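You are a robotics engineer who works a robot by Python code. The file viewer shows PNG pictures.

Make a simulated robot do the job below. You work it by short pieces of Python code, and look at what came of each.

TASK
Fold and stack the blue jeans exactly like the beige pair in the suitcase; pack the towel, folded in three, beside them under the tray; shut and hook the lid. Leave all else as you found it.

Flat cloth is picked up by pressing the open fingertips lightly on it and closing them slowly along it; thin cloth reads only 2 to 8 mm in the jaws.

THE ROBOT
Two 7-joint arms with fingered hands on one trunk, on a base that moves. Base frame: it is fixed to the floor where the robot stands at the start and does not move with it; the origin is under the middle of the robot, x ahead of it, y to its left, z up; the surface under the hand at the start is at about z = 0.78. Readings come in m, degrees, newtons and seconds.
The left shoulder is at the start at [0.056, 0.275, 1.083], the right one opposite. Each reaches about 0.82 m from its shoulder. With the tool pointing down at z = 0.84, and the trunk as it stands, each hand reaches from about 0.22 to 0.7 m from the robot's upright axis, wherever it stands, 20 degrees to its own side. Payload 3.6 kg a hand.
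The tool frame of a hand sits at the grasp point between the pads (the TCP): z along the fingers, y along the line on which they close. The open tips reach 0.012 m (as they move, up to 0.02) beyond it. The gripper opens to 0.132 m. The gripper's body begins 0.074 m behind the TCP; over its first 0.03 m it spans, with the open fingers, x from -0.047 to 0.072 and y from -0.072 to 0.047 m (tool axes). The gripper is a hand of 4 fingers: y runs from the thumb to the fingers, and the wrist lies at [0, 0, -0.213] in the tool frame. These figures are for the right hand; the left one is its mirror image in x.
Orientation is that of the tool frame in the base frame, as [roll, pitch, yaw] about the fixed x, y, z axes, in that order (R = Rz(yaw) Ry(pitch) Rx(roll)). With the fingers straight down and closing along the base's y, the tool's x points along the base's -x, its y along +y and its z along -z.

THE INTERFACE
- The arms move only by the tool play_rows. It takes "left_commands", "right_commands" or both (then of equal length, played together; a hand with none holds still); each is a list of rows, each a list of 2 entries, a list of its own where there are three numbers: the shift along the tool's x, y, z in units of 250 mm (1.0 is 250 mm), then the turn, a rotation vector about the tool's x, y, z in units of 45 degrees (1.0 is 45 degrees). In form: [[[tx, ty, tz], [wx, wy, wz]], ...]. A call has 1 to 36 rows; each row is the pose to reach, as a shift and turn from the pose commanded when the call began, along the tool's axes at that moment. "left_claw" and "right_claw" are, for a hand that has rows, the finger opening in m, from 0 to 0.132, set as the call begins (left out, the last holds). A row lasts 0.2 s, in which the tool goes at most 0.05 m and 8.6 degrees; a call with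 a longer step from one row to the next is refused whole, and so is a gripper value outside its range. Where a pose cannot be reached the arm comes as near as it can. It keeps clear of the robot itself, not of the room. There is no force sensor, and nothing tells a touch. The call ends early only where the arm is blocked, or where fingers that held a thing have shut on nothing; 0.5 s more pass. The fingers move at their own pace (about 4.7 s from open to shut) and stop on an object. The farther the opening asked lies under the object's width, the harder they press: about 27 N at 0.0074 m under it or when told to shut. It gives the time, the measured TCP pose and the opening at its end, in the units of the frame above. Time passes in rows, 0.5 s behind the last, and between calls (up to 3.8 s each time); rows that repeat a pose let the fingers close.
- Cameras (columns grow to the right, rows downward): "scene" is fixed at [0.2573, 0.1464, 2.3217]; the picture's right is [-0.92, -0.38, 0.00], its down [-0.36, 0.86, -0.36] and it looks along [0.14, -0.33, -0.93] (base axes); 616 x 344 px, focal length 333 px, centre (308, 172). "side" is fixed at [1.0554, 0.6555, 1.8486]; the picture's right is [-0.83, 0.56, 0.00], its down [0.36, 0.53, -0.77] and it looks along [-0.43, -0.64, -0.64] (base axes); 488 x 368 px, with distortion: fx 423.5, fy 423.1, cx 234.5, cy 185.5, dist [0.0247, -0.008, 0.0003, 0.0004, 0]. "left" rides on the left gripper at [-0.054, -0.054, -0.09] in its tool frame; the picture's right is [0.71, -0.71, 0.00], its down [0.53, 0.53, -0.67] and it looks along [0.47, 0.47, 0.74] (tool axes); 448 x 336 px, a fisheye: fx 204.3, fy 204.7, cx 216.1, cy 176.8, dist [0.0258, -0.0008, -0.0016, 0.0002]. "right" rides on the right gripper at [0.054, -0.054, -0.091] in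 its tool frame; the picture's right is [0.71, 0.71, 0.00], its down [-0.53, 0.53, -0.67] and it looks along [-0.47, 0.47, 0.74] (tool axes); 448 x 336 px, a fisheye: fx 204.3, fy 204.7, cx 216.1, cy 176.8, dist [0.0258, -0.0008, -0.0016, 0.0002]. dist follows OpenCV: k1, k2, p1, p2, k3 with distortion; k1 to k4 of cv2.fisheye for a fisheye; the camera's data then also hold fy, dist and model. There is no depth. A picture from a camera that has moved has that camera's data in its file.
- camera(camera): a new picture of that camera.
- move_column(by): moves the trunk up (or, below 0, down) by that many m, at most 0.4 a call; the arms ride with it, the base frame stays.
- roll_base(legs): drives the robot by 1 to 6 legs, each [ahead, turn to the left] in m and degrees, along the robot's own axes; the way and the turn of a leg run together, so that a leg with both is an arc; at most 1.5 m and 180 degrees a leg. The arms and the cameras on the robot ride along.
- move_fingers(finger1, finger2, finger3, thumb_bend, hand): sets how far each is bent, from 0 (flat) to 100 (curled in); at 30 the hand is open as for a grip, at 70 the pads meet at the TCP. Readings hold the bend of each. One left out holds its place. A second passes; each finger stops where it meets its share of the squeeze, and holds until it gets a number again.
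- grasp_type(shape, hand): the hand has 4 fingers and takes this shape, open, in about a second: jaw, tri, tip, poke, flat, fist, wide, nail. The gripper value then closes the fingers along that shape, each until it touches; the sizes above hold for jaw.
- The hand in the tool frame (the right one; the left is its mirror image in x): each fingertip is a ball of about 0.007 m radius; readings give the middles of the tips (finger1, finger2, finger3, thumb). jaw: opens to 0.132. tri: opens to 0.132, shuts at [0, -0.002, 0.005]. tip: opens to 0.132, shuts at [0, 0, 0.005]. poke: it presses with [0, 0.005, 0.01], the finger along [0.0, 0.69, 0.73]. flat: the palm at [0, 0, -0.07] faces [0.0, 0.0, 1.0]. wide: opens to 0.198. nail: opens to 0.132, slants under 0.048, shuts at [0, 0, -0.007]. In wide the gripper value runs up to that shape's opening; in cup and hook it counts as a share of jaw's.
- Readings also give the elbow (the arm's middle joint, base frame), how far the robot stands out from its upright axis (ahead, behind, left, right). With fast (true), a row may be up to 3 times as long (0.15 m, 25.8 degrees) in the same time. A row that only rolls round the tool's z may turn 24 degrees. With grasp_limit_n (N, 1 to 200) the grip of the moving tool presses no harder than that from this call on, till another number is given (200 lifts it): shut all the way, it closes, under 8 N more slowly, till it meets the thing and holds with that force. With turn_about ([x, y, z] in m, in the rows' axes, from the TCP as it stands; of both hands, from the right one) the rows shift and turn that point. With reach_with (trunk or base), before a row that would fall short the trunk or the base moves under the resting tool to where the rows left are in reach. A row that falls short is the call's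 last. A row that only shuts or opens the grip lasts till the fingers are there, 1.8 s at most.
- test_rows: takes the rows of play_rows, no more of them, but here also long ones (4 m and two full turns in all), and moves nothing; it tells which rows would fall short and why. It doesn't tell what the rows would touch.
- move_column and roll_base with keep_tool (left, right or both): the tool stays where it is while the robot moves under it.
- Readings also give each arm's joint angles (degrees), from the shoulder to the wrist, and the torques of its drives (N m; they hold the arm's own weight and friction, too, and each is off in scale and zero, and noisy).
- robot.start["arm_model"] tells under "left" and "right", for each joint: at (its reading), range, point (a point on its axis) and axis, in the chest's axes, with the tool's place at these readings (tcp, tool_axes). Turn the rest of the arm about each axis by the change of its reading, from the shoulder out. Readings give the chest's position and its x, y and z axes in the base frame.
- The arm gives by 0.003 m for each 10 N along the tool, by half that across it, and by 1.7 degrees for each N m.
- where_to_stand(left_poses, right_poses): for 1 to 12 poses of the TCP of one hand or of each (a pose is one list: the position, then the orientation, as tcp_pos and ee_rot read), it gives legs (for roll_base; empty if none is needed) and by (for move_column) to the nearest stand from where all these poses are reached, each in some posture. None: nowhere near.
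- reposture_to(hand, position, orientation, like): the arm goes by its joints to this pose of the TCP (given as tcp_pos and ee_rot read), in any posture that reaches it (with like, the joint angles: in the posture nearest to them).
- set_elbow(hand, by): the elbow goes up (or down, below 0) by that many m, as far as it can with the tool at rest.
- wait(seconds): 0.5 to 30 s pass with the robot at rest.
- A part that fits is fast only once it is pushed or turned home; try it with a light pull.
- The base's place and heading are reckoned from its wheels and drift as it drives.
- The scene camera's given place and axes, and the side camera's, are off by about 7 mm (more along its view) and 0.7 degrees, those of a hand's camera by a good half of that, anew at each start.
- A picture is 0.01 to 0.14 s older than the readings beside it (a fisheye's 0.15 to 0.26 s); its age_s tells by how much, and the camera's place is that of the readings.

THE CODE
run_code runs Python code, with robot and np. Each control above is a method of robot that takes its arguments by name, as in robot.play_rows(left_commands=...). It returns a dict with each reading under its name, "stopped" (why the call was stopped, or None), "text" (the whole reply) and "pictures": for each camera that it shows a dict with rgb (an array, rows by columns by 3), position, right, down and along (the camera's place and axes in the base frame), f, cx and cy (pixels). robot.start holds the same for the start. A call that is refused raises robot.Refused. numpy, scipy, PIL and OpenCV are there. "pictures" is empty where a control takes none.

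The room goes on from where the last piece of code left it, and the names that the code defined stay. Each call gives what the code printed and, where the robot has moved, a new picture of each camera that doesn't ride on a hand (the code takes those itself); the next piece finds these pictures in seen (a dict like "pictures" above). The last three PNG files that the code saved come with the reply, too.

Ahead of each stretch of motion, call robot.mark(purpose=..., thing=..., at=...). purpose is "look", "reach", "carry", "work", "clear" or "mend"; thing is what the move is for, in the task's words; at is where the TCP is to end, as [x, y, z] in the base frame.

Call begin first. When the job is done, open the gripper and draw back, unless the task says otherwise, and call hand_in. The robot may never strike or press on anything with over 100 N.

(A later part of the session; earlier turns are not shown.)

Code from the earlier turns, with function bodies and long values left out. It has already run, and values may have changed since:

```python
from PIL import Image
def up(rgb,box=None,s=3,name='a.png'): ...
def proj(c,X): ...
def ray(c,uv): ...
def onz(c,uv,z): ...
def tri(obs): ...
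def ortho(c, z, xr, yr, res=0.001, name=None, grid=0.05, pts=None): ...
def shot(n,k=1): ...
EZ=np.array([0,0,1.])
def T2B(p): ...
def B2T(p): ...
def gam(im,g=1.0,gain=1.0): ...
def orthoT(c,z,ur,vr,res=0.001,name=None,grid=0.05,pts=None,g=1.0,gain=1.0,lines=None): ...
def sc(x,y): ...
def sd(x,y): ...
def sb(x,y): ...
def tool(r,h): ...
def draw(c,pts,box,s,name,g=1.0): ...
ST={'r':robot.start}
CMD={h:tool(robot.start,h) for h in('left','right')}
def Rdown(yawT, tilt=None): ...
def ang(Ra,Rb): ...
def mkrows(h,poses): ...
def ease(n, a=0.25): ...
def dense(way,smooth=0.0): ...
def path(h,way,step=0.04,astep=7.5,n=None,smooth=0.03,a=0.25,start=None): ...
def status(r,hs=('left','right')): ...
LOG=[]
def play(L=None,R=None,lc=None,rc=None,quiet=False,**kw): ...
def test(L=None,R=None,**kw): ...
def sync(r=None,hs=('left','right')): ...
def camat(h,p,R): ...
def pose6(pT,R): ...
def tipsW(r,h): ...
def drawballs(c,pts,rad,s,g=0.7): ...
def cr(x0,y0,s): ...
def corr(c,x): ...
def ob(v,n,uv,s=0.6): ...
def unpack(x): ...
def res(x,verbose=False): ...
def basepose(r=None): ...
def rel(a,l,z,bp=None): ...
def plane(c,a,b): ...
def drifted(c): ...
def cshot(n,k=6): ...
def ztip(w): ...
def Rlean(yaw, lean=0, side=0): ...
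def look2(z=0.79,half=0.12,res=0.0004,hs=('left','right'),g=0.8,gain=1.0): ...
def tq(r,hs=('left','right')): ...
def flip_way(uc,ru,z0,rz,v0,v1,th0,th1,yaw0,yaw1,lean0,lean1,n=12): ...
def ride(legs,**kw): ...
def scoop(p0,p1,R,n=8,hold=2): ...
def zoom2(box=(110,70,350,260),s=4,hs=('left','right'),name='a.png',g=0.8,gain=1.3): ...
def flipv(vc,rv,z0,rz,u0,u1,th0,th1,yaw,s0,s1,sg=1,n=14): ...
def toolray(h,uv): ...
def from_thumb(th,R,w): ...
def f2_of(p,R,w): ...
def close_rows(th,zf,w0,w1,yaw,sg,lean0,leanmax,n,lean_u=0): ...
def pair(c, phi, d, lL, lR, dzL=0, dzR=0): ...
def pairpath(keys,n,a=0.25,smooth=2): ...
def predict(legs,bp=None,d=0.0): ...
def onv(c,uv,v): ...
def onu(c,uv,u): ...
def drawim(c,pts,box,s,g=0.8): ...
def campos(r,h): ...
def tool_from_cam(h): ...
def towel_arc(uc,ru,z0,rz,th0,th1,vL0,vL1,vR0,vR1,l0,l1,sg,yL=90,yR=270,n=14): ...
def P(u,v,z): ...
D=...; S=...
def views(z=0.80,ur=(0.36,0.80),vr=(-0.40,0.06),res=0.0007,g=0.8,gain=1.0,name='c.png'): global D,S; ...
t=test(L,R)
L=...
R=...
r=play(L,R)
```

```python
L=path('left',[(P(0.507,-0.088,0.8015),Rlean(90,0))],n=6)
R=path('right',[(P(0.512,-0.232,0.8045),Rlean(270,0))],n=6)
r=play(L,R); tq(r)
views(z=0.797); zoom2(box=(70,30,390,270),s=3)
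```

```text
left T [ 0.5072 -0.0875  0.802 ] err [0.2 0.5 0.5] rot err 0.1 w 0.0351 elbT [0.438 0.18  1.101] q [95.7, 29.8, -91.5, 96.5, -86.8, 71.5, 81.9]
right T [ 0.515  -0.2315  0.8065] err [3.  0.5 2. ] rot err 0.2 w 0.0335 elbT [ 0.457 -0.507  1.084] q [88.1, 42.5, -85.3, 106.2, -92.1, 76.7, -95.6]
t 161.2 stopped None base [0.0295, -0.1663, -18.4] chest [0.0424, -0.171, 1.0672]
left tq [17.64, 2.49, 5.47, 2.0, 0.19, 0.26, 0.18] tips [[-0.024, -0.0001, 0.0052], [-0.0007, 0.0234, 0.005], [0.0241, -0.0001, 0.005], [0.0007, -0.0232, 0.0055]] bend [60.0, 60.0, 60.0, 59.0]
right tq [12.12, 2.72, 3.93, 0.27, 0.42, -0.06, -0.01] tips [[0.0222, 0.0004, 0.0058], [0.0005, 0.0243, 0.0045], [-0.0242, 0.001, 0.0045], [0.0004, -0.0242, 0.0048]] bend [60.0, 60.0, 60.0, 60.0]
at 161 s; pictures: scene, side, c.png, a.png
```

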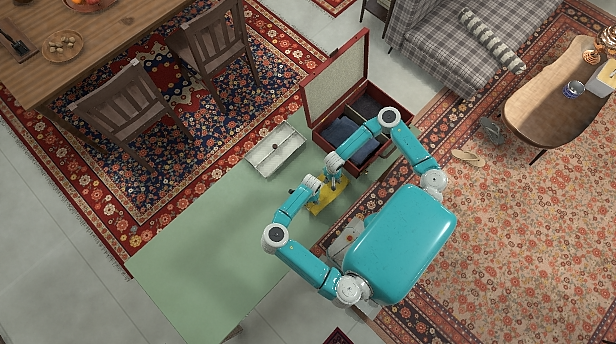

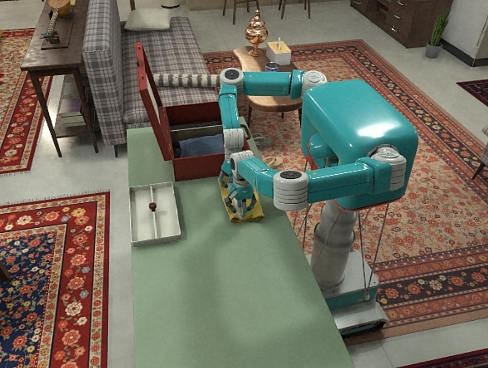

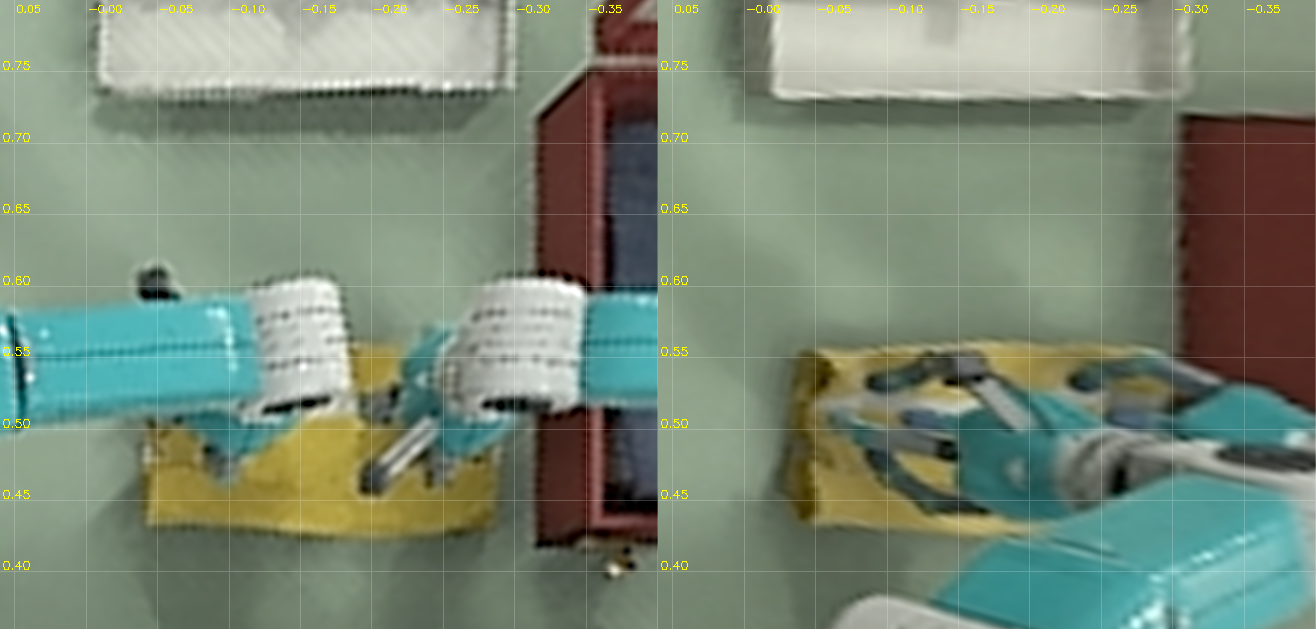

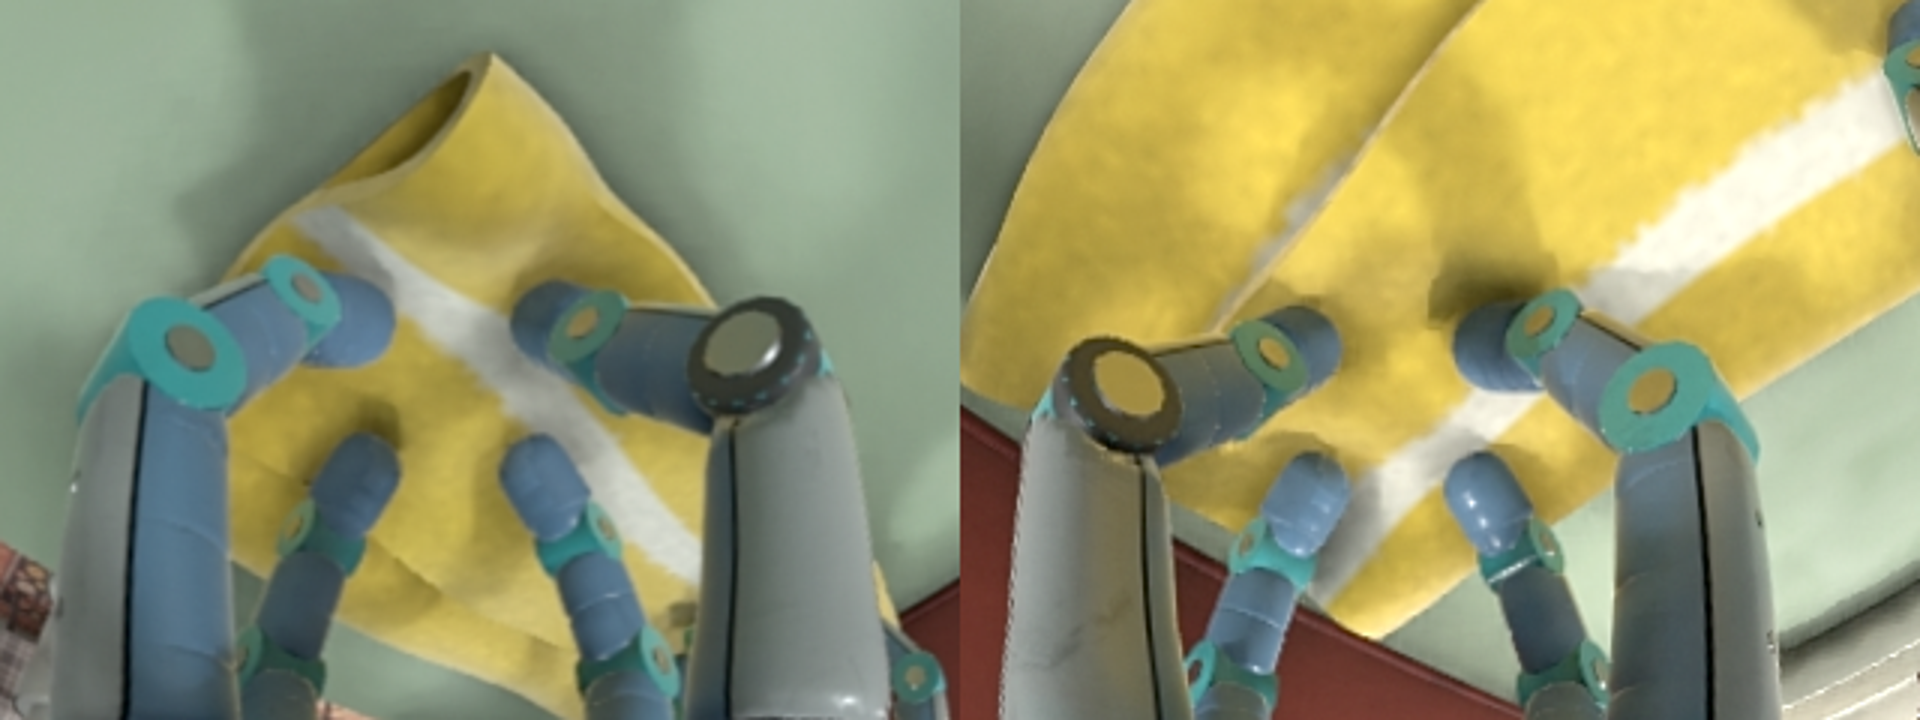

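```python
L=path('left',[(P(0.507,-0.088,0.8058),Rlean(90,0)),(P(0.482,-0.088,0.8058),Rlean(90,0))],n=8,smooth=0.002)
R=path('right',[(P(0.513,-0.232,0.8098),Rlean(270,0)),(P(0.487,-0.232,0.8098),Rlean(270,0))],n=8,smooth=0.002)
r=play(L,R); tq(r)
views(z=0.797); zoom2(box=(70,30,390,270),s=3)
```

```text
left T [ 0.4821 -0.0874  0.8059] err [0.1 0.6 0.1] rot err 0.0 w 0.0352 elbT [0.437 0.184 1.106] q [96.3, 30.9, -91.5, 102.4, -87.8, 71.4, 86.9]
right T [ 0.4887 -0.2325  0.8096] err [ 1.7 -0.5 -0.2] rot err 0.3 w 0.0334 elbT [ 0.456 -0.511  1.086] q [88.3, 43.4, -85.3, 112.0, -92.8, 77.1, -90.7]
t 163.3 stopped None base [0.0295, -0.1663, -18.4] chest [0.0425, -0.171, 1.0672]
left tq [19.4, 4.16, 5.58, 1.62, 0.06, 0.4, 0.3] tips [[-0.024, -0.0001, 0.0052], [-0.0003, 0.0233, 0.0048], [0.0241, -0.0001, 0.005], [0.0007, -0.0232, 0.0055]] bend [60.0, 60.0, 60.0, 59.0]
right tq [13.42, 2.88, 5.1, -0.25, 0.16, 0.0, 0.04] tips [[0.0241, 0.0004, 0.0048], [0.0005, 0.0243, 0.0045], [-0.0242, 0.001, 0.0045], [0.0004, -0.0242, 0.0048]] bend [60.0, 60.0, 60.0, 60.0]
at 163 s; pictures: scene, side, c.png, a.png
```

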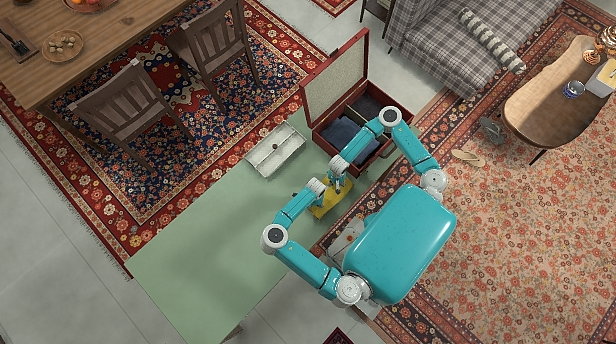

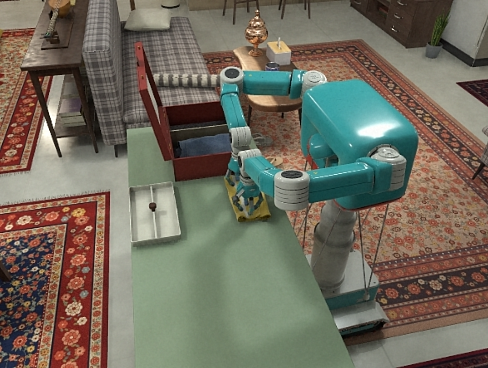

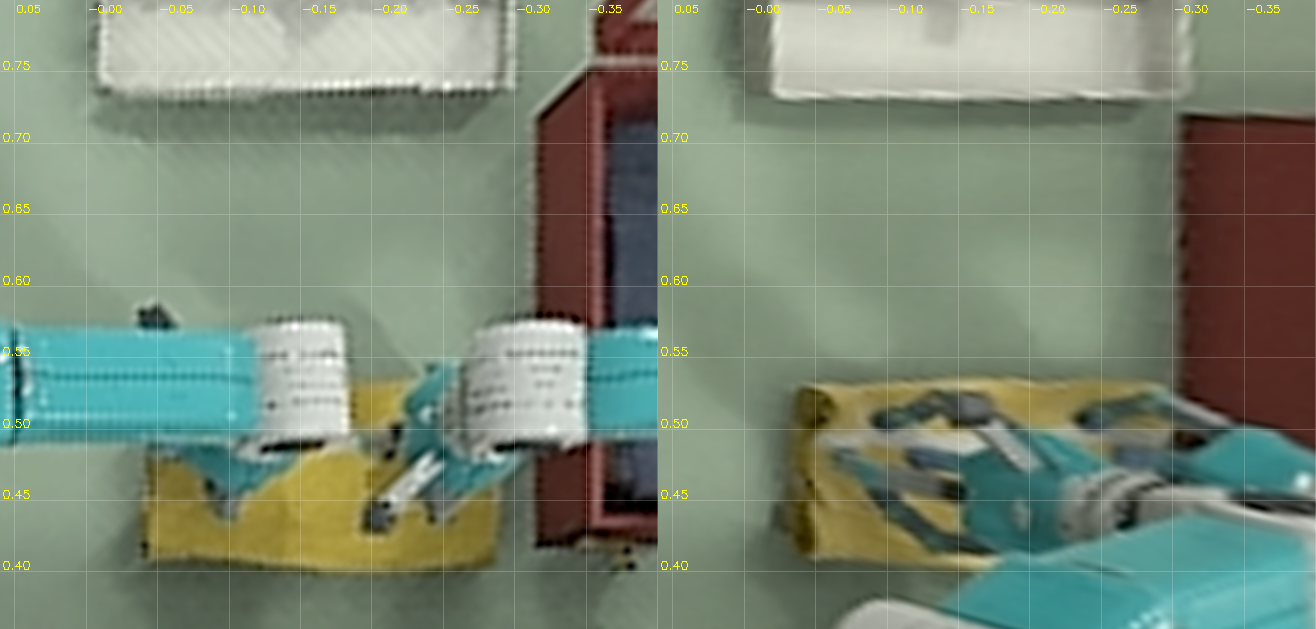

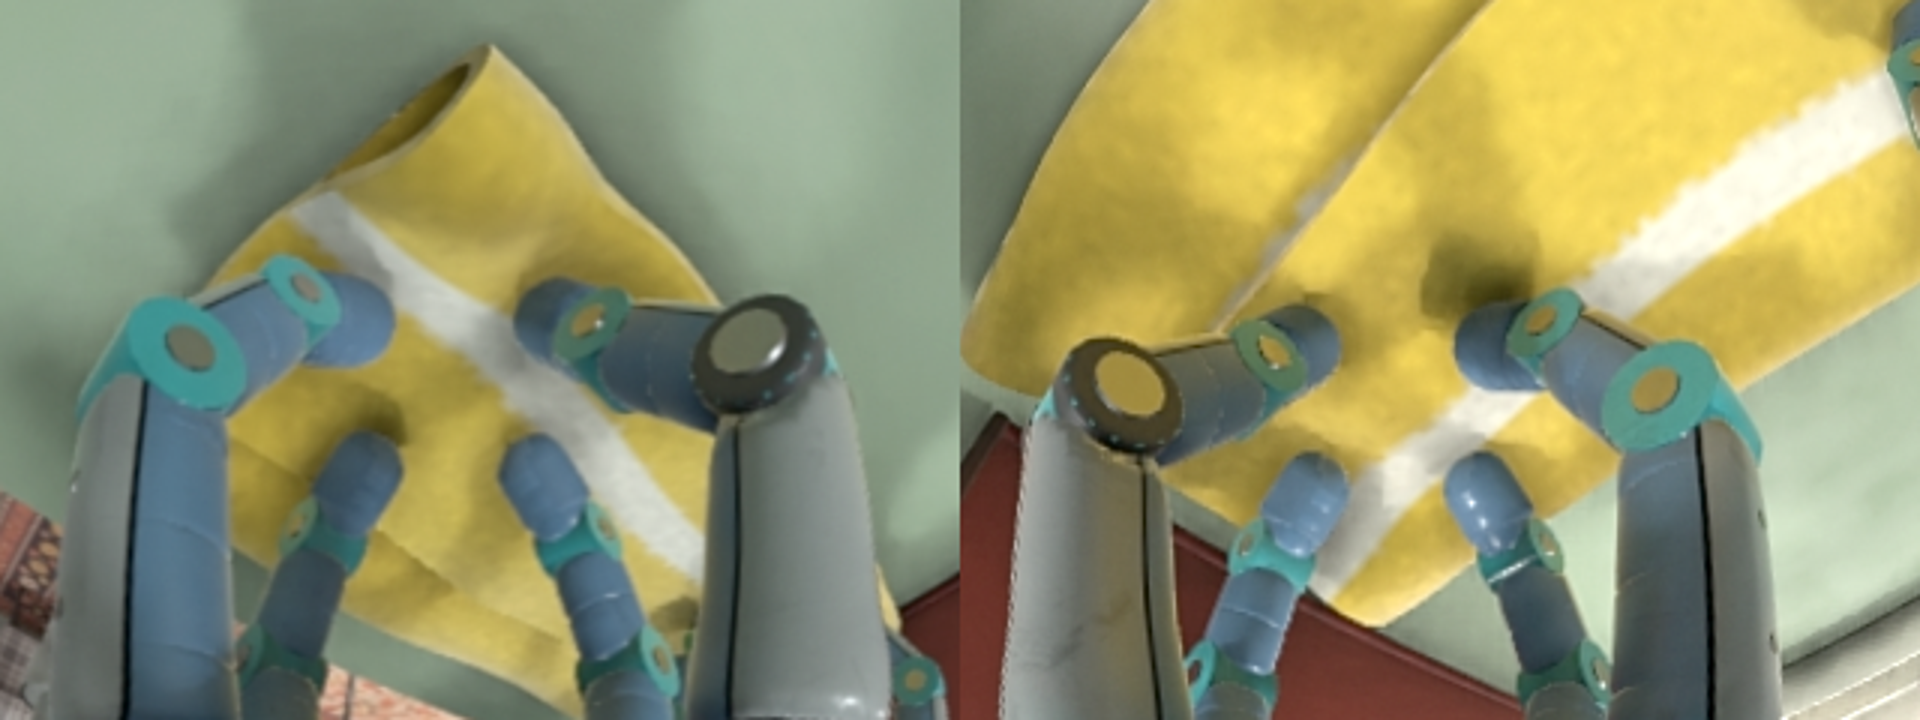

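```python
for i,r in enumerate(LOG):
    if r.get('time_s',0)<80 or r.get('time_s',0)>121: continue
    s='%d t=%.1f '%(i,r['time_s'])
    for h in('left','right'):
        if h+'_tcp_pos' in r:
            p,R=tool(r,h); z=B2T(R[:,2]); y=B2T(R[:,1])
            s+='| %s %s z%s y%s w=%.4f %s '%(h[0],np.round(B2T(p),3),np.round(z,2),np.round(y,1),r[h+'_width'],r.get(h+'_shape'))
    print(s, np.round(basepose(r),3) if 'robot x, y, heading' in r else '')
for r in LOG:
    if r.get('right_shape')=='tip':
        print(r['right_width'],r['right_bend'],r['right_fingertips']); break
```

```text
22 t=80.1 | l [0.496 0.375 0.801] z[ 0.   -0.41 -0.91] y[-0.   0.9 -0.4] w=0.0088 tip | r [0.497 0.207 0.81 ] z[-0.    0.46 -0.89] y[-0.  -0.9 -0.5] w=0.0168 tip  [  0.055   0.339 -21.5  ]
23 t=82.2 | l [0.495 0.367 0.884] z[ 0.   -0.25 -0.97] y[ 0.   1.  -0.2] w=0.0087 tip | r [0.497 0.213 0.889] z[ 0.    0.25 -0.97] y[-0.  -1.  -0.2] w=0.0161 tip  [  0.055   0.339 -21.5  ]
24 t=87.0 | l [0.386 0.146 0.994] z[ 0.19 -0.04 -0.98] y[-1.   0.2 -0.2] w=0.0083 tip | r [0.536 0.114 0.996] z[-0.19  0.04 -0.98] y[ 1.  -0.2 -0.2] w=0.0159 tip  [  0.055   0.339 -21.4  ]
25 t=90.0 | l [0.05  0.084 0.995] z[ 0.11 -0.16 -0.98] y[-0.6  0.8 -0.2] w=0.0083 tip | r [ 0.133 -0.043  0.998] z[-0.11  0.16 -0.98] y[ 0.5 -0.8 -0.2] w=0.0158 tip  [ -0.058   0.455 -65.3  ]
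26 t=99.2 | l [ 0.465 -0.493  0.996] z[ 0.19  0.   -0.98] y[-1.   0.  -0.2] w=0.0083 tip | r [ 0.617 -0.499  0.997] z[-0.19  0.   -0.98] y[ 1.  -0.  -0.2] w=0.0159 tip  [  0.104  -0.361 -10.5  ]
27 t=102.1 | l [ 0.517 -0.441  0.996] z[ 0.19  0.03 -0.98] y[-1.  -0.2 -0.2] w=0.0083 tip | r [ 0.667 -0.422  0.997] z[-0.19 -0.03 -0.98] y[ 1.   0.1 -0.2] w=0.0159 tip  [ 0.137 -0.374 -1.2  ]
28 t=104.7 | l [ 0.49  -0.416  0.953] z[ 0.13 -0.   -0.99] y[-1.   0.  -0.1] w=0.0083 tip | r [ 0.643 -0.417  0.954] z[-0.16 -0.   -0.99] y[ 1.  -0.  -0.2] w=0.0159 tip  [ 0.137 -0.374 -1.2  ]
29 t=107.2 | l [ 0.486 -0.431  0.857] z[ 0.07  0.   -1.  ] y[-1.   0.  -0.1] w=0.0083 tip | r [ 0.646 -0.431  0.858] z[-0.12 -0.   -0.99] y[ 1.  -0.  -0.1] w=0.0159 tip  [ 0.137 -0.374 -1.2  ]
30 t=110.3 | l [ 0.478 -0.429  0.973] z[ 0.03 -0.   -1.  ] y[-1.  0. -0.] w=0.0430 tip | r [ 0.656 -0.429  0.973] z[-0.06 -0.   -1.  ] y[ 1.  -0.  -0.1] w=0.0500 tip  [ 0.137 -0.374 -1.2  ]
31 t=112.6 | l [ 0.589 -0.266  0.953] z[ 0.  0. -1.] y[-1.  0.  0.] w=0.0430 tip | r [ 0.587 -0.497  0.954] z[ 0.   -0.01 -1.  ] y[ 1. -0.  0.] w=0.0500 tip  [ 0.137 -0.374 -1.2  ]
32 t=120.9 | l [ 0.227 -0.03   0.953] z[ 0.  0. -1.] y[-1.  -0.2 -0. ] w=0.1320 jaw | r [ 0.285 -0.254  0.954] z[ 0. -0. -1.] y[1.  0.2 0. ] w=0.1320 jaw  [-0.18  -0.255 13.9  ]
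0.0415 [6.0, 58.0, 6.0, 58.0] [[0.0964, 0.0003, -0.0085], [0.0006, 0.0268, 0.0047], [-0.0964, -0.0001, -0.0093], [0.0005, -0.028, 0.0047]]
at 163 s; pictures: none, as the robot has not moved
```

```python
robot.mark(purpose='work',thing='towel, slide clear of the suitcase',at=list(P(0.49,-0.018,0.804)))
L=path('left',[(P(0.483,-0.084,0.8035),Rlean(90,0)),(P(0.492,-0.018,0.8035),Rlean(90,0))],n=7,smooth=0.003)
R=path('right',[(P(0.488,-0.228,0.807),Rlean(270,0)),(P(0.497,-0.162,0.807),Rlean(270,0))],n=7,smooth=0.003)
r=play(L,R)
robot.mark(purpose='reach',thing='towel, its two ends',at=list(P(0.482,0.03,0.86)))
L=path('left',[(P(0.492,-0.018,0.838),Rlean(90,0)),(P(0.485,0.015,0.865),Rlean(45,0,3)),(P(0.482,0.03,0.865),Rlean(0,0,6))],n=15,smooth=0.02)
R=path('right',[(P(0.497,-0.162,0.841),Rlean(270,0)),(P(0.489,-0.185,0.868),Rlean(225,0,-3)),(P(0.486,-0.195,0.868),Rlean(180,0,-6))],n=15,smooth=0.02)
def maxstep(h,X):
    Q=[CMD[h]]+list(X); return round(max(np.linalg.norm(a[0]-b[0]) for a,b in zip(Q[:-1],Q[1:])),3), round(max(ang(a[1],b[1]) for a,b in zip(Q[:-1],Q[1:])),1)
print(maxstep('left',L),maxstep('right',R))
def go2(wl,wr,smooth=0.02,nmin=1,step=0.04,astep=7.8,a=0.25):
    n=max(nmin,len(path('left',wl,smooth=smooth,step=step,astep=astep,a=a)),len(path('right',wr,smooth=smooth,step=step,astep=astep,a=a)))
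    return path('left',wl,n=n,smooth=smooth,step=step,astep=astep,a=a),path('right',wr,n=n,smooth=smooth,step=step,astep=astep,a=a)
L,R=go2([(P(0.492,-0.018,0.838),Rlean(90,0)),(P(0.485,0.015,0.865),Rlean(45,0,3)),(P(0.482,0.03,0.865),Rlean(0,0,6))],
        [(P(0.497,-0.162,0.841),Rlean(270,0)),(P(0.489,-0.185,0.868),Rlean(225,0,-3)),(P(0.486,-0.195,0.868),Rlean(180,0,-6))])
print(len(L),maxstep('left',L),maxstep('right',R))
t=test(L,R)
if 'every row is in reach' in t['text']:
    r=play(L,R); views(z=0.797,vr=(-0.34,0.12)); look2(z=0.795,half=0.14,res=0.0005)
```

```text
left T [ 0.4912 -0.018   0.8036] err [-0.8 -0.   0.1] rot err 0.1 w 0.0339 elbT [0.42  0.246 1.11 ] q [93.7, 42.4, -92.7, 108.4, -89.2, 70.2, 81.1]
right T [ 0.498  -0.1621  0.8078] err [ 1.  -0.1  0.8] rot err 0.3 w 0.0355 elbT [ 0.469 -0.442  1.08 ] q [91.0, 30.8, -85.1, 99.9, -91.1, 77.8, -90.0]
t 165.1 stopped None base [0.0295, -0.1663, -18.4] chest [0.0422, -0.1711, 1.0675]
(np.float64(0.02), np.float64(7.4)) (np.float64(0.019), np.float64(7.4))
15 (np.float64(0.02), np.float64(7.4)) (np.float64(0.02), np.float64(7.4))
every row is in reach
left fingertips at the last pose, as now bent (base frame): [[0.482, -0.158, 0.86], [0.468, -0.126, 0.858], [0.437, -0.14, 0.86], [0.451, -0.171, 0.861]]
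right fingertips at the last pose, as now bent (base frame): [[0.403, -0.368, 0.863], [0.373, -0.382, 0.861], [0.359, -0.351, 0.863], [0.39, -0.337, 0.866]]
left T [0.4815 0.0307 0.8644] err [-0.5  0.7 -0.6] rot err 0.3 w 0.0332 elbT [0.377 0.318 1.13 ] q [92.5, 58.2, -84.2, 117.4, -83.0, 72.1, -16.0]
right T [ 0.4875 -0.1951  0.8682] err [ 1.5 -0.1  0.2] rot err 0.3 w 0.0335 elbT [ 0.456 -0.503  1.117] q [93.9, 43.5, -80.7, 111.4, -85.2, 75.6, -0.6]
t 168.5 stopped None base [0.0295, -0.1663, -18.4] chest [0.0426, -0.1707, 1.0666]
at 169 s; pictures: scene, side, c.png, a.png, b.png
```

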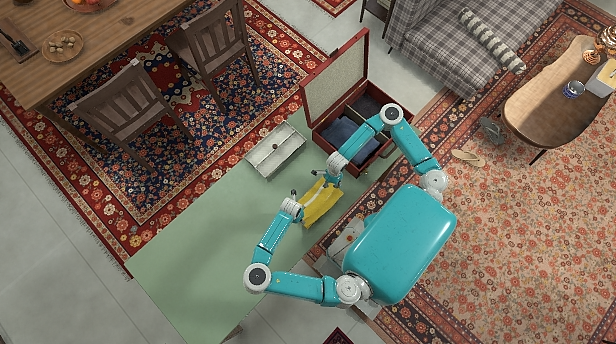

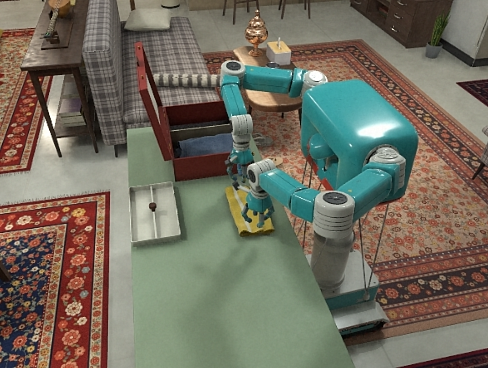

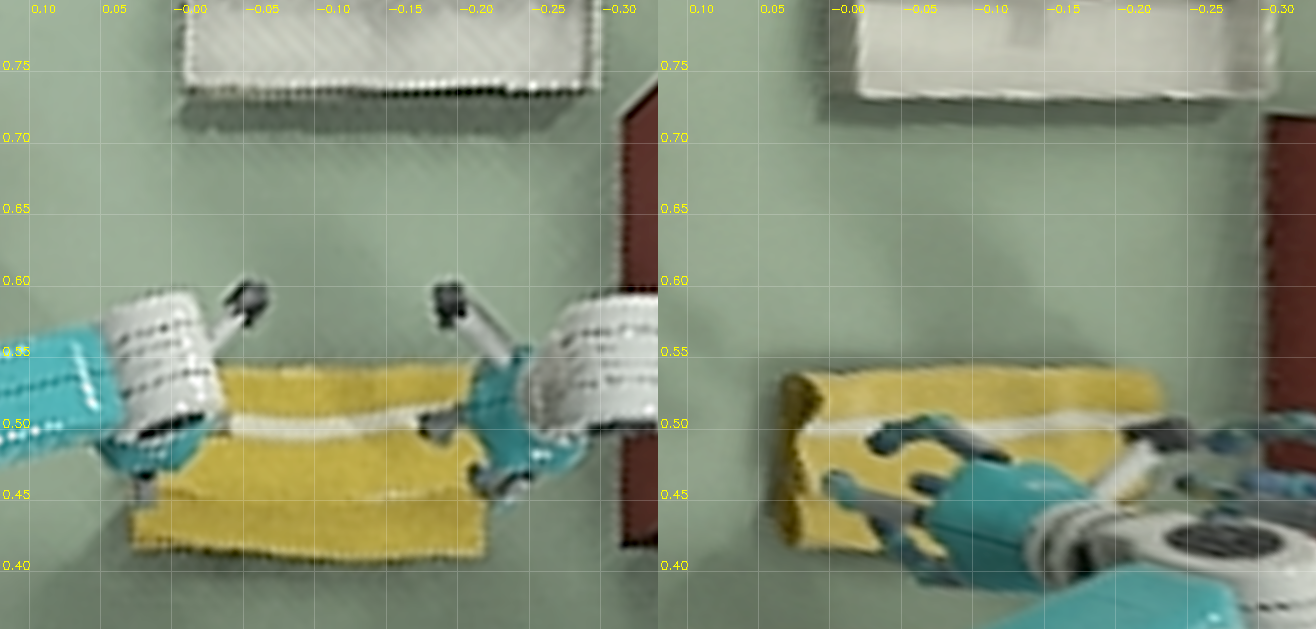

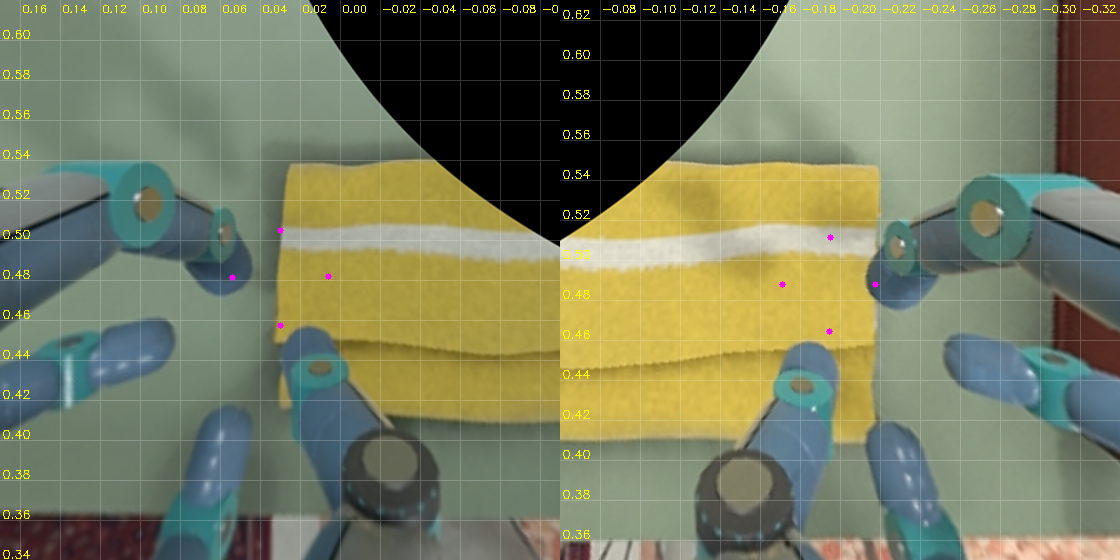

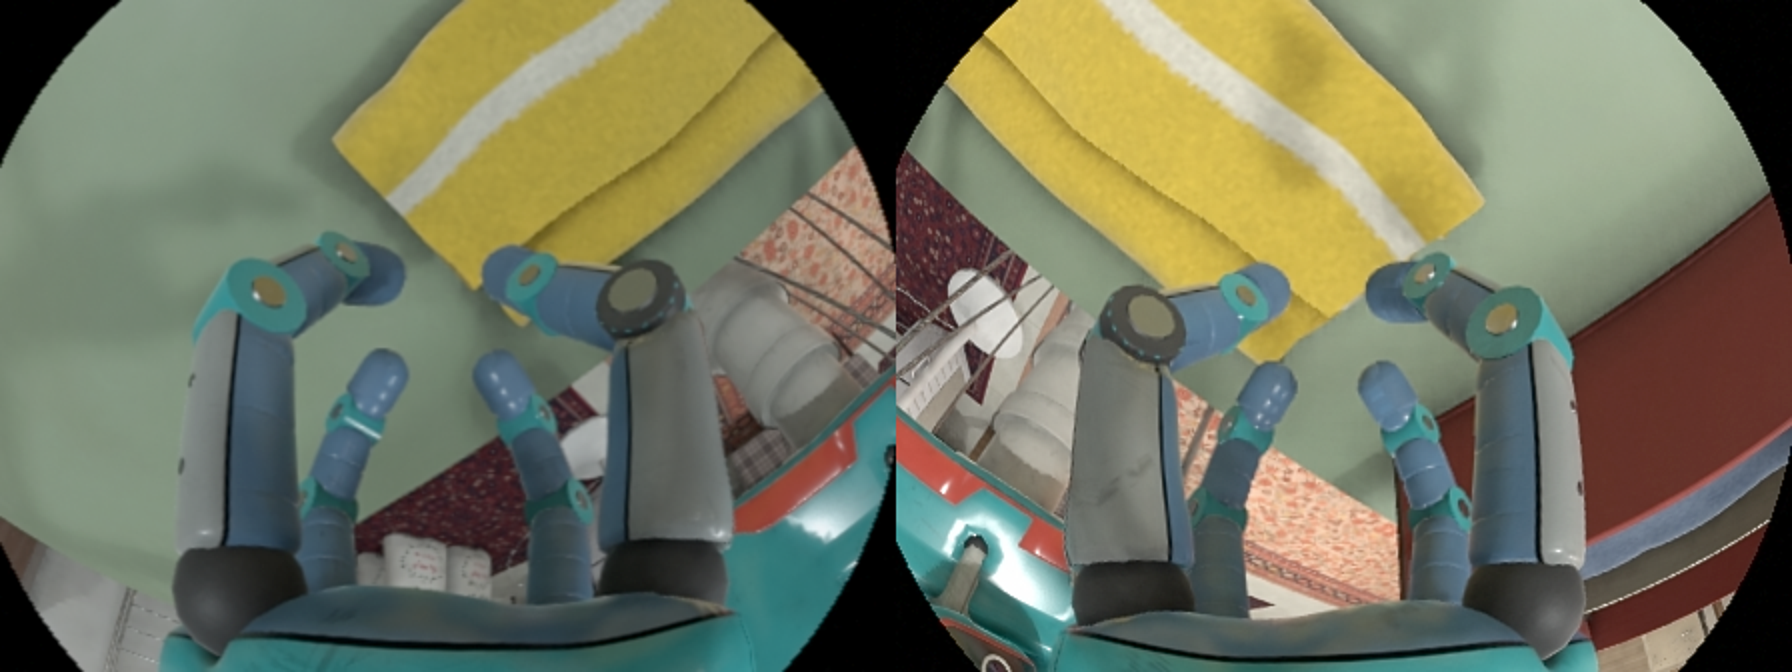

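```python
robot.mark(purpose='reach',thing='towel, its two ends',at=list(P(0.481,0.02,0.797)))
r=robot.grasp_type(shape='tip',hand='left'); r=robot.grasp_type(shape='tip',hand='right'); ST['r']=r
thL=np.array([0.481,-0.015,0.7968]); thR=np.array([0.4845,-0.172,0.8000]); w0=0.054
sL=np.degrees(np.arcsin(0.009/(w0+0.014))); RL=Rlean(0,0,sL); RR=Rlean(180,0,-sL)
pL=from_thumb(thL,RL,w0); pR=from_thumb(thR,RR,w0)
L=path('left',[(pL+EZ*0.03,RL),(pL,RL)],n=15,smooth=0.015,a=0.3); R=path('right',[(pR+EZ*0.03,RR),(pR,RR)],n=15,smooth=0.015,a=0.3)
r=play(L,R,lc=w0,rc=w0); tq(r)
zoom2(box=(70,30,390,270),s=3); views(z=0.797,vr=(-0.34,0.12))
```

```text
left T [0.4803 0.02   0.7971] err [-0.7  0.7 -0.2] rot err 0.2 w 0.0536 elbT [0.389 0.309 1.092] q [86.4, 53.8, -88.8, 115.9, -92.1, 65.3, -13.5]
right T [ 0.4859 -0.2068  0.8009] err [ 1.4 -0.4  0.4] rot err 0.1 w 0.0539 elbT [ 0.455 -0.514  1.08 ] q [87.3, 43.7, -86.1, 112.6, -94.1, 68.3, -0.2]
t 173.8 stopped None base [0.0295, -0.1663, -18.4] chest [0.0424, -0.1711, 1.0661]
left tq [17.27, 3.86, 5.49, 1.88, 0.06, 0.27, 0.16] tips [[-0.0927, 0.0002, -0.0067], [-0.0005, 0.033, 0.0047], [0.0963, 0.0009, -0.0106], [0.0003, -0.0343, 0.0052]] bend [8.0, 54.0, 5.0, 54.0]
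right tq [12.73, 3.87, 4.68, 0.24, -0.01, -0.03, 0.0] tips [[0.0928, -0.0001, -0.0063], [0.0004, 0.0326, 0.0057], [-0.0959, -0.0002, -0.0085], [0.0002, -0.0341, 0.0045]] bend [8.0, 54.0, 5.0, 53.0]
at 174 s; pictures: scene, side, a.png, c.png
```

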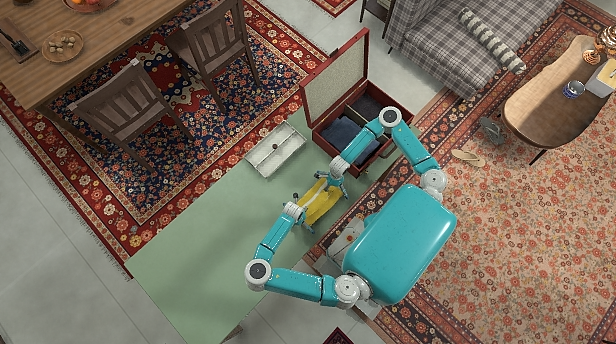

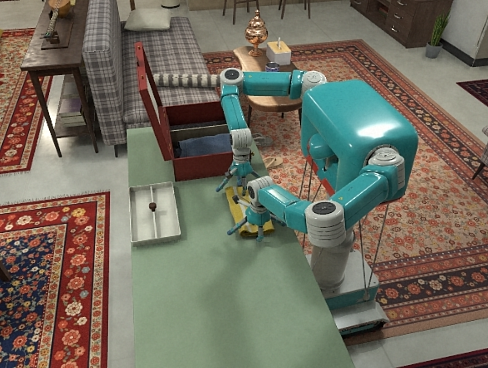

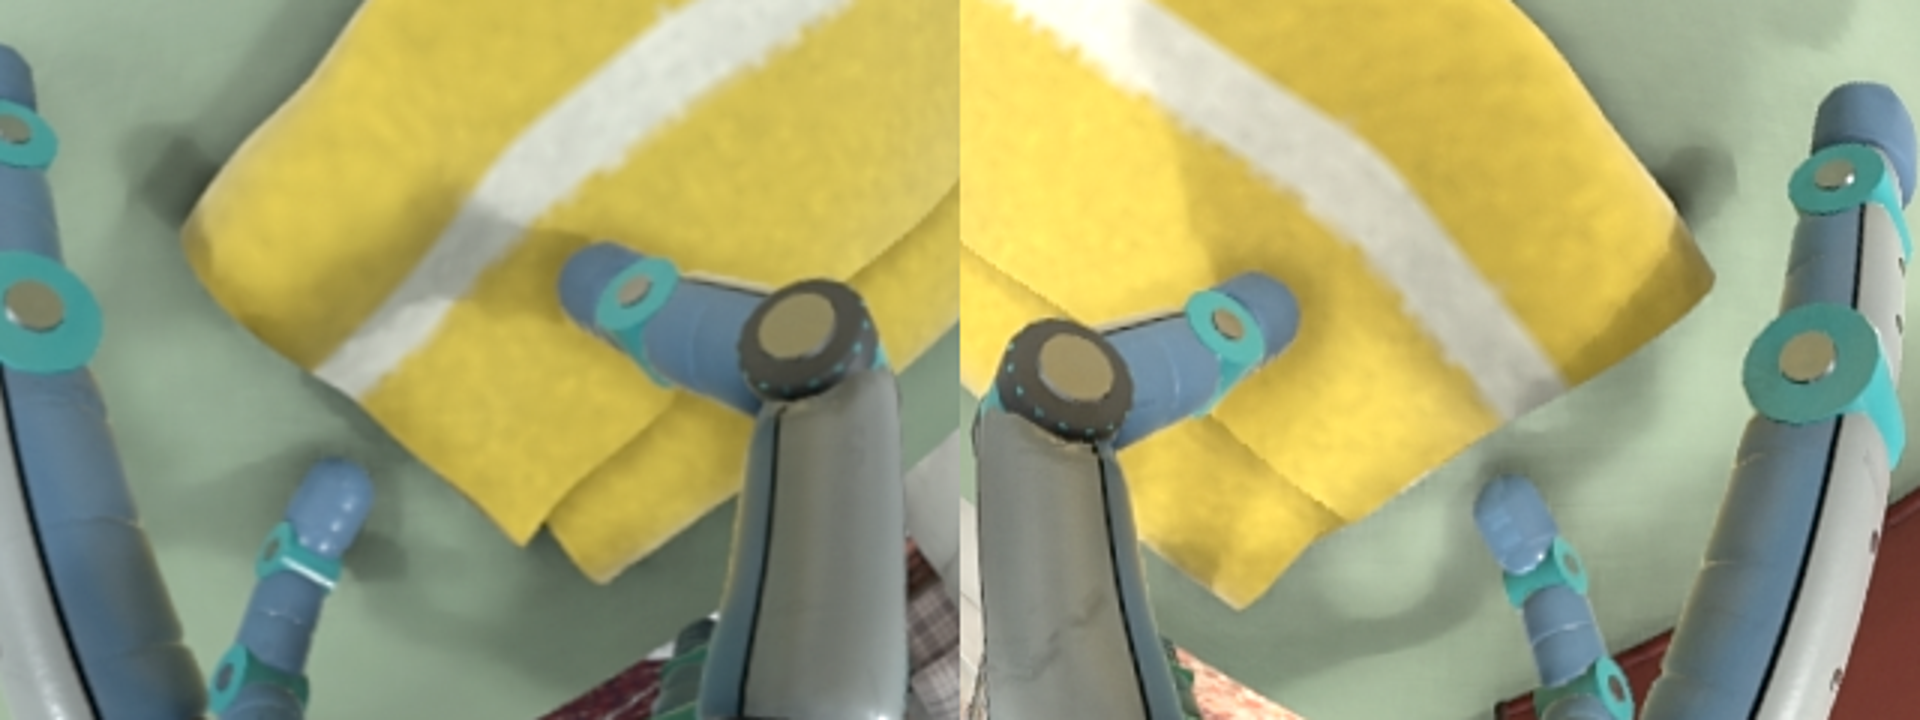

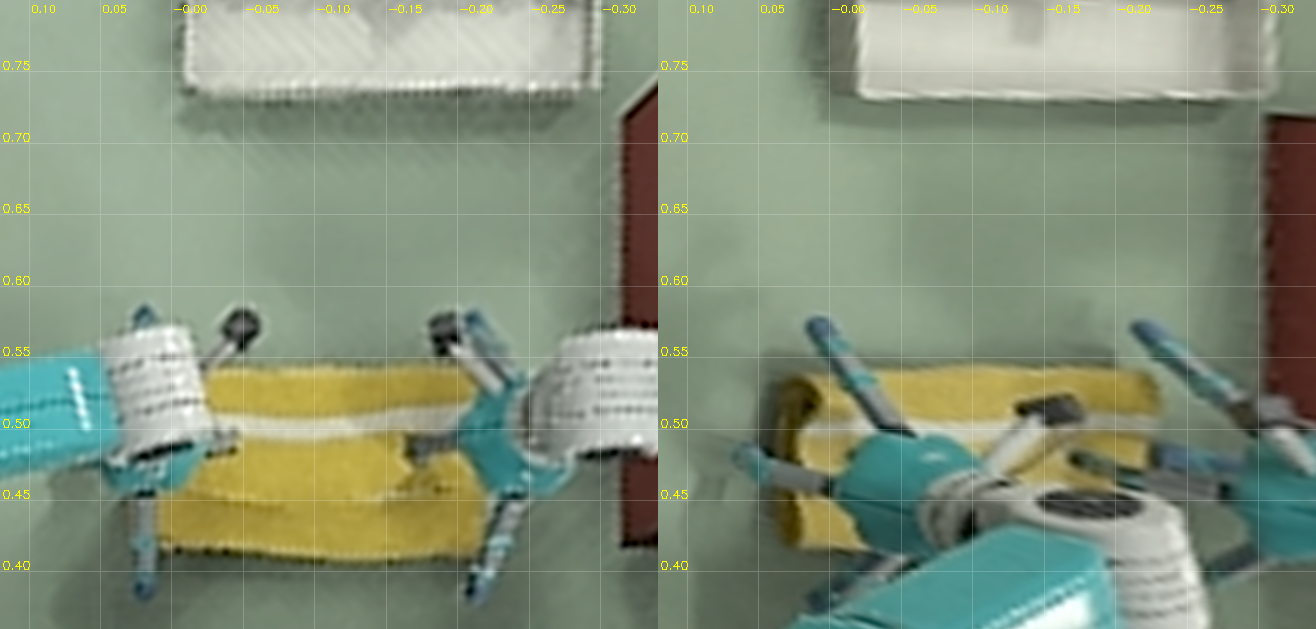

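```python
thL2=thL-EZ*0.0015; thR2=thR-EZ*0.0012
L=close_rows(thL2,thL2[2]-0.009,w0,0.010,0,+1,sL,19,11); R=close_rows(thR2,thR2[2]-0.009,w0,0.010,180,-1,sL,19,11)
print(maxstep('left',L),maxstep('right',R),B2T(L[-1][0]),B2T(R[-1][0]))
r=play(L,R,lc=0.0,rc=0.0); tq(r)
zoom2(box=(70,30,390,270),s=3,name='b.png')
pl=B2T(CMD['left'][0]); pr=B2T(CMD['right'][0]); print(pl,pr)
```

```text
(np.float64(0.003), np.float64(3.0)) (np.float64(0.003), np.float64(3.0)) [ 0.481  -0.002   0.7961] [ 0.4845 -0.185   0.7996]
left T [ 0.4807 -0.0017  0.7965] err [-0.3  0.3  0.4] rot err 0.2 w 0.0084 elbT [0.377 0.326 1.074] q [81.2, 56.2, -85.2, 115.9, -90.1, 56.5, -18.3]
right T [ 0.4857 -0.1852  0.8007] err [ 1.2 -0.2  1.1] rot err 0.3 w 0.0102 elbT [ 0.447 -0.534  1.061] q [82.3, 46.2, -83.0, 114.4, -96.9, 59.3, -1.8]
t 176.5 stopped None base [0.0295, -0.1663, -18.4] chest [0.0422, -0.1711, 1.0661]
left tq [15.43, 3.85, 4.46, 2.08, -0.02, 0.49, 0.15] tips [[-0.0862, 0.0, -0.0012], [-0.0001, 0.0092, 0.0048], [0.087, -0.0004, -0.0016], [-0.0002, -0.0078, 0.0024]] bend [16.0, 69.0, 17.0, 67.0]
right tq [12.53, 3.17, 4.35, 0.12, -0.05, -0.01, 0.02] tips [[0.0844, 0.0001, -0.0001], [0.0005, 0.0101, 0.0036], [-0.0873, 0.0001, -0.0023], [-0.0002, -0.009, 0.0042]] bend [18.0, 69.0, 16.0, 67.0]
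[ 0.481  -0.002   0.7961] [ 0.4845 -0.185   0.7996]
at 177 s; pictures: scene, side, b.png
```

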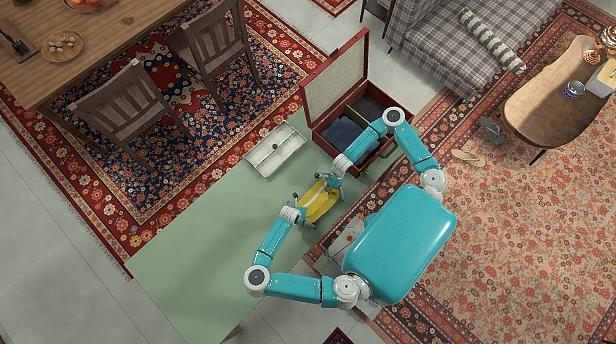

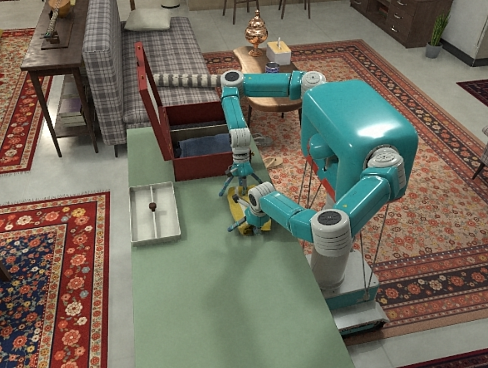

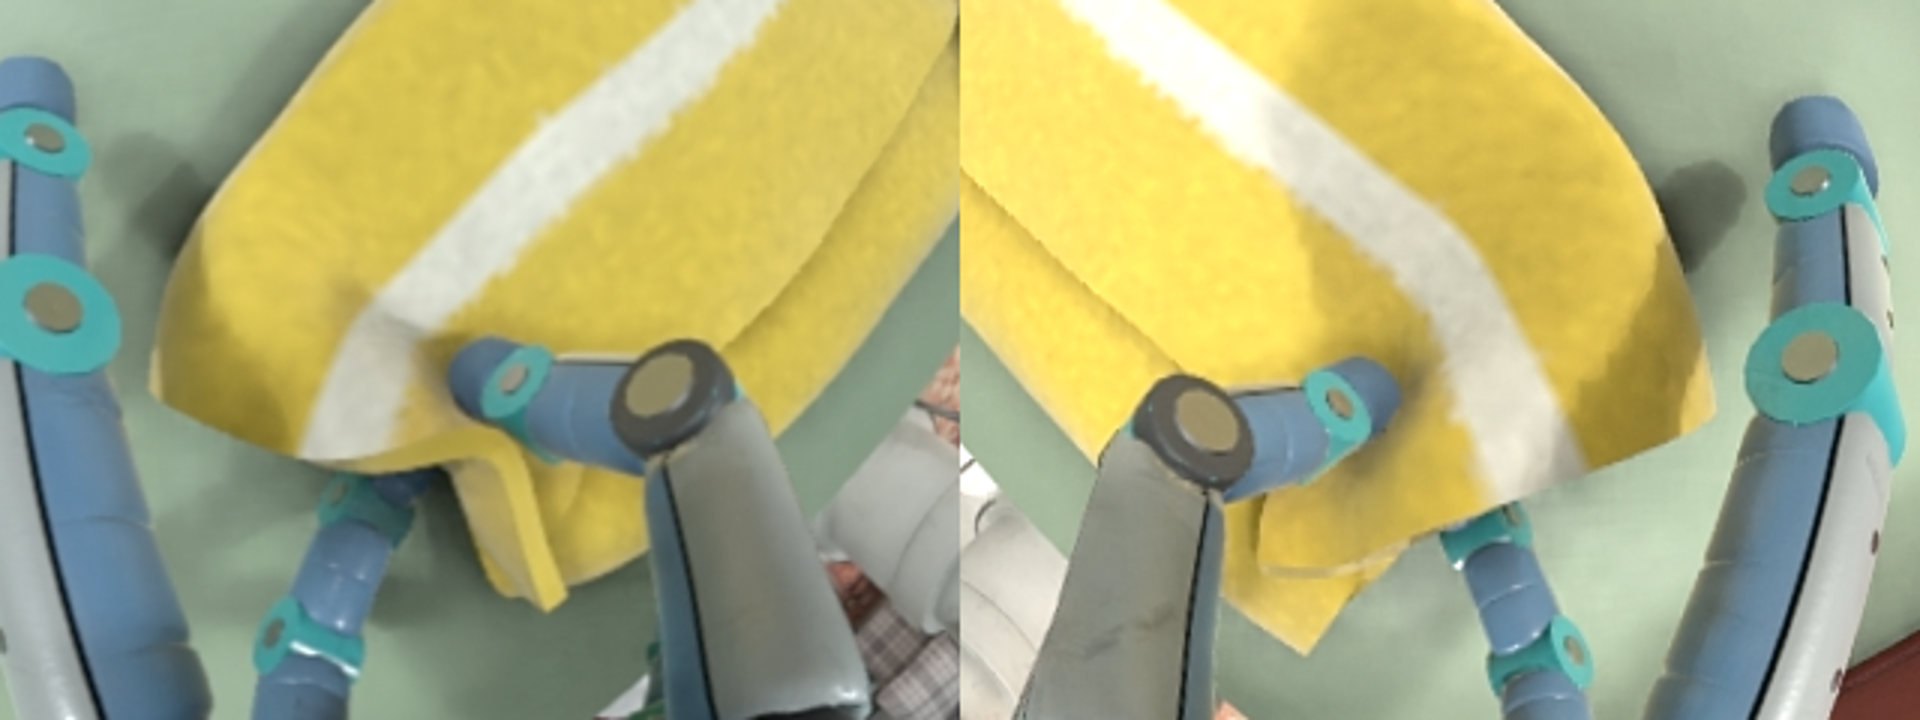

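```python
robot.mark(purpose='carry',thing='folded towel',at=list(P(0.57,-0.632,0.81)))
L=path('left',[(P(0.481,-0.004,0.82),Rlean(0,0,17)),(P(0.481,-0.0065,0.875),Rlean(0,0,11))],n=7,smooth=0.01)
R=path('right',[(P(0.4845,-0.183,0.8235),Rlean(180,0,-17)),(P(0.4845,-0.1805,0.878),Rlean(180,0,-11))],n=7,smooth=0.01)
r=play(L,R); tq(r)
zoom2(box=(20,0,430,300),s=2.3,name='b.png',gain=1.0)
S=cshot('scene'); D=cshot('side'); up(gam(D['rgb'],0.8,1.0),(190,160,310,250),8,'a.png'); up(gam(S['rgb'],0.8,1.0),(280,160,360,240),9,'c.png')
```

```text
left T [ 0.4807 -0.0064  0.8745] err [-0.3  0.1 -0.5] rot err 0.3 w 0.008 elbT [0.388 0.304 1.129] q [93.1, 55.0, -82.5, 116.5, -81.6, 69.1, -13.7]
right T [ 0.4847 -0.1804  0.8783] err [0.2 0.1 0.3] rot err 0.4 w 0.0105 elbT [ 0.455 -0.506  1.117] q [93.4, 44.2, -78.9, 112.7, -85.3, 72.4, 0.0]
t 179.2 stopped None base [0.0295, -0.1663, -18.4] chest [0.0424, -0.1711, 1.0665]
left tq [17.35, 3.43, 6.03, 1.42, 0.06, 0.2, 0.13] tips [[-0.0845, -0.0006, 0.0003], [-0.0001, 0.0092, 0.0048], [0.0759, -0.0003, 0.0034], [-0.0006, -0.007, 0.0038]] bend [17.0, 69.0, 27.0, 68.0]
right tq [14.28, 4.09, 5.65, -0.66, -0.02, -0.11, 0.02] tips [[0.0761, 0.0001, 0.0043], [-0.0006, 0.0105, 0.005], [-0.0759, -0.0001, 0.0036], [-0.0001, -0.0079, 0.0032]] bend [27.0, 68.0, 27.0, 67.0]
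at 179 s; pictures: scene, side, b.png, a.png, c.png
```

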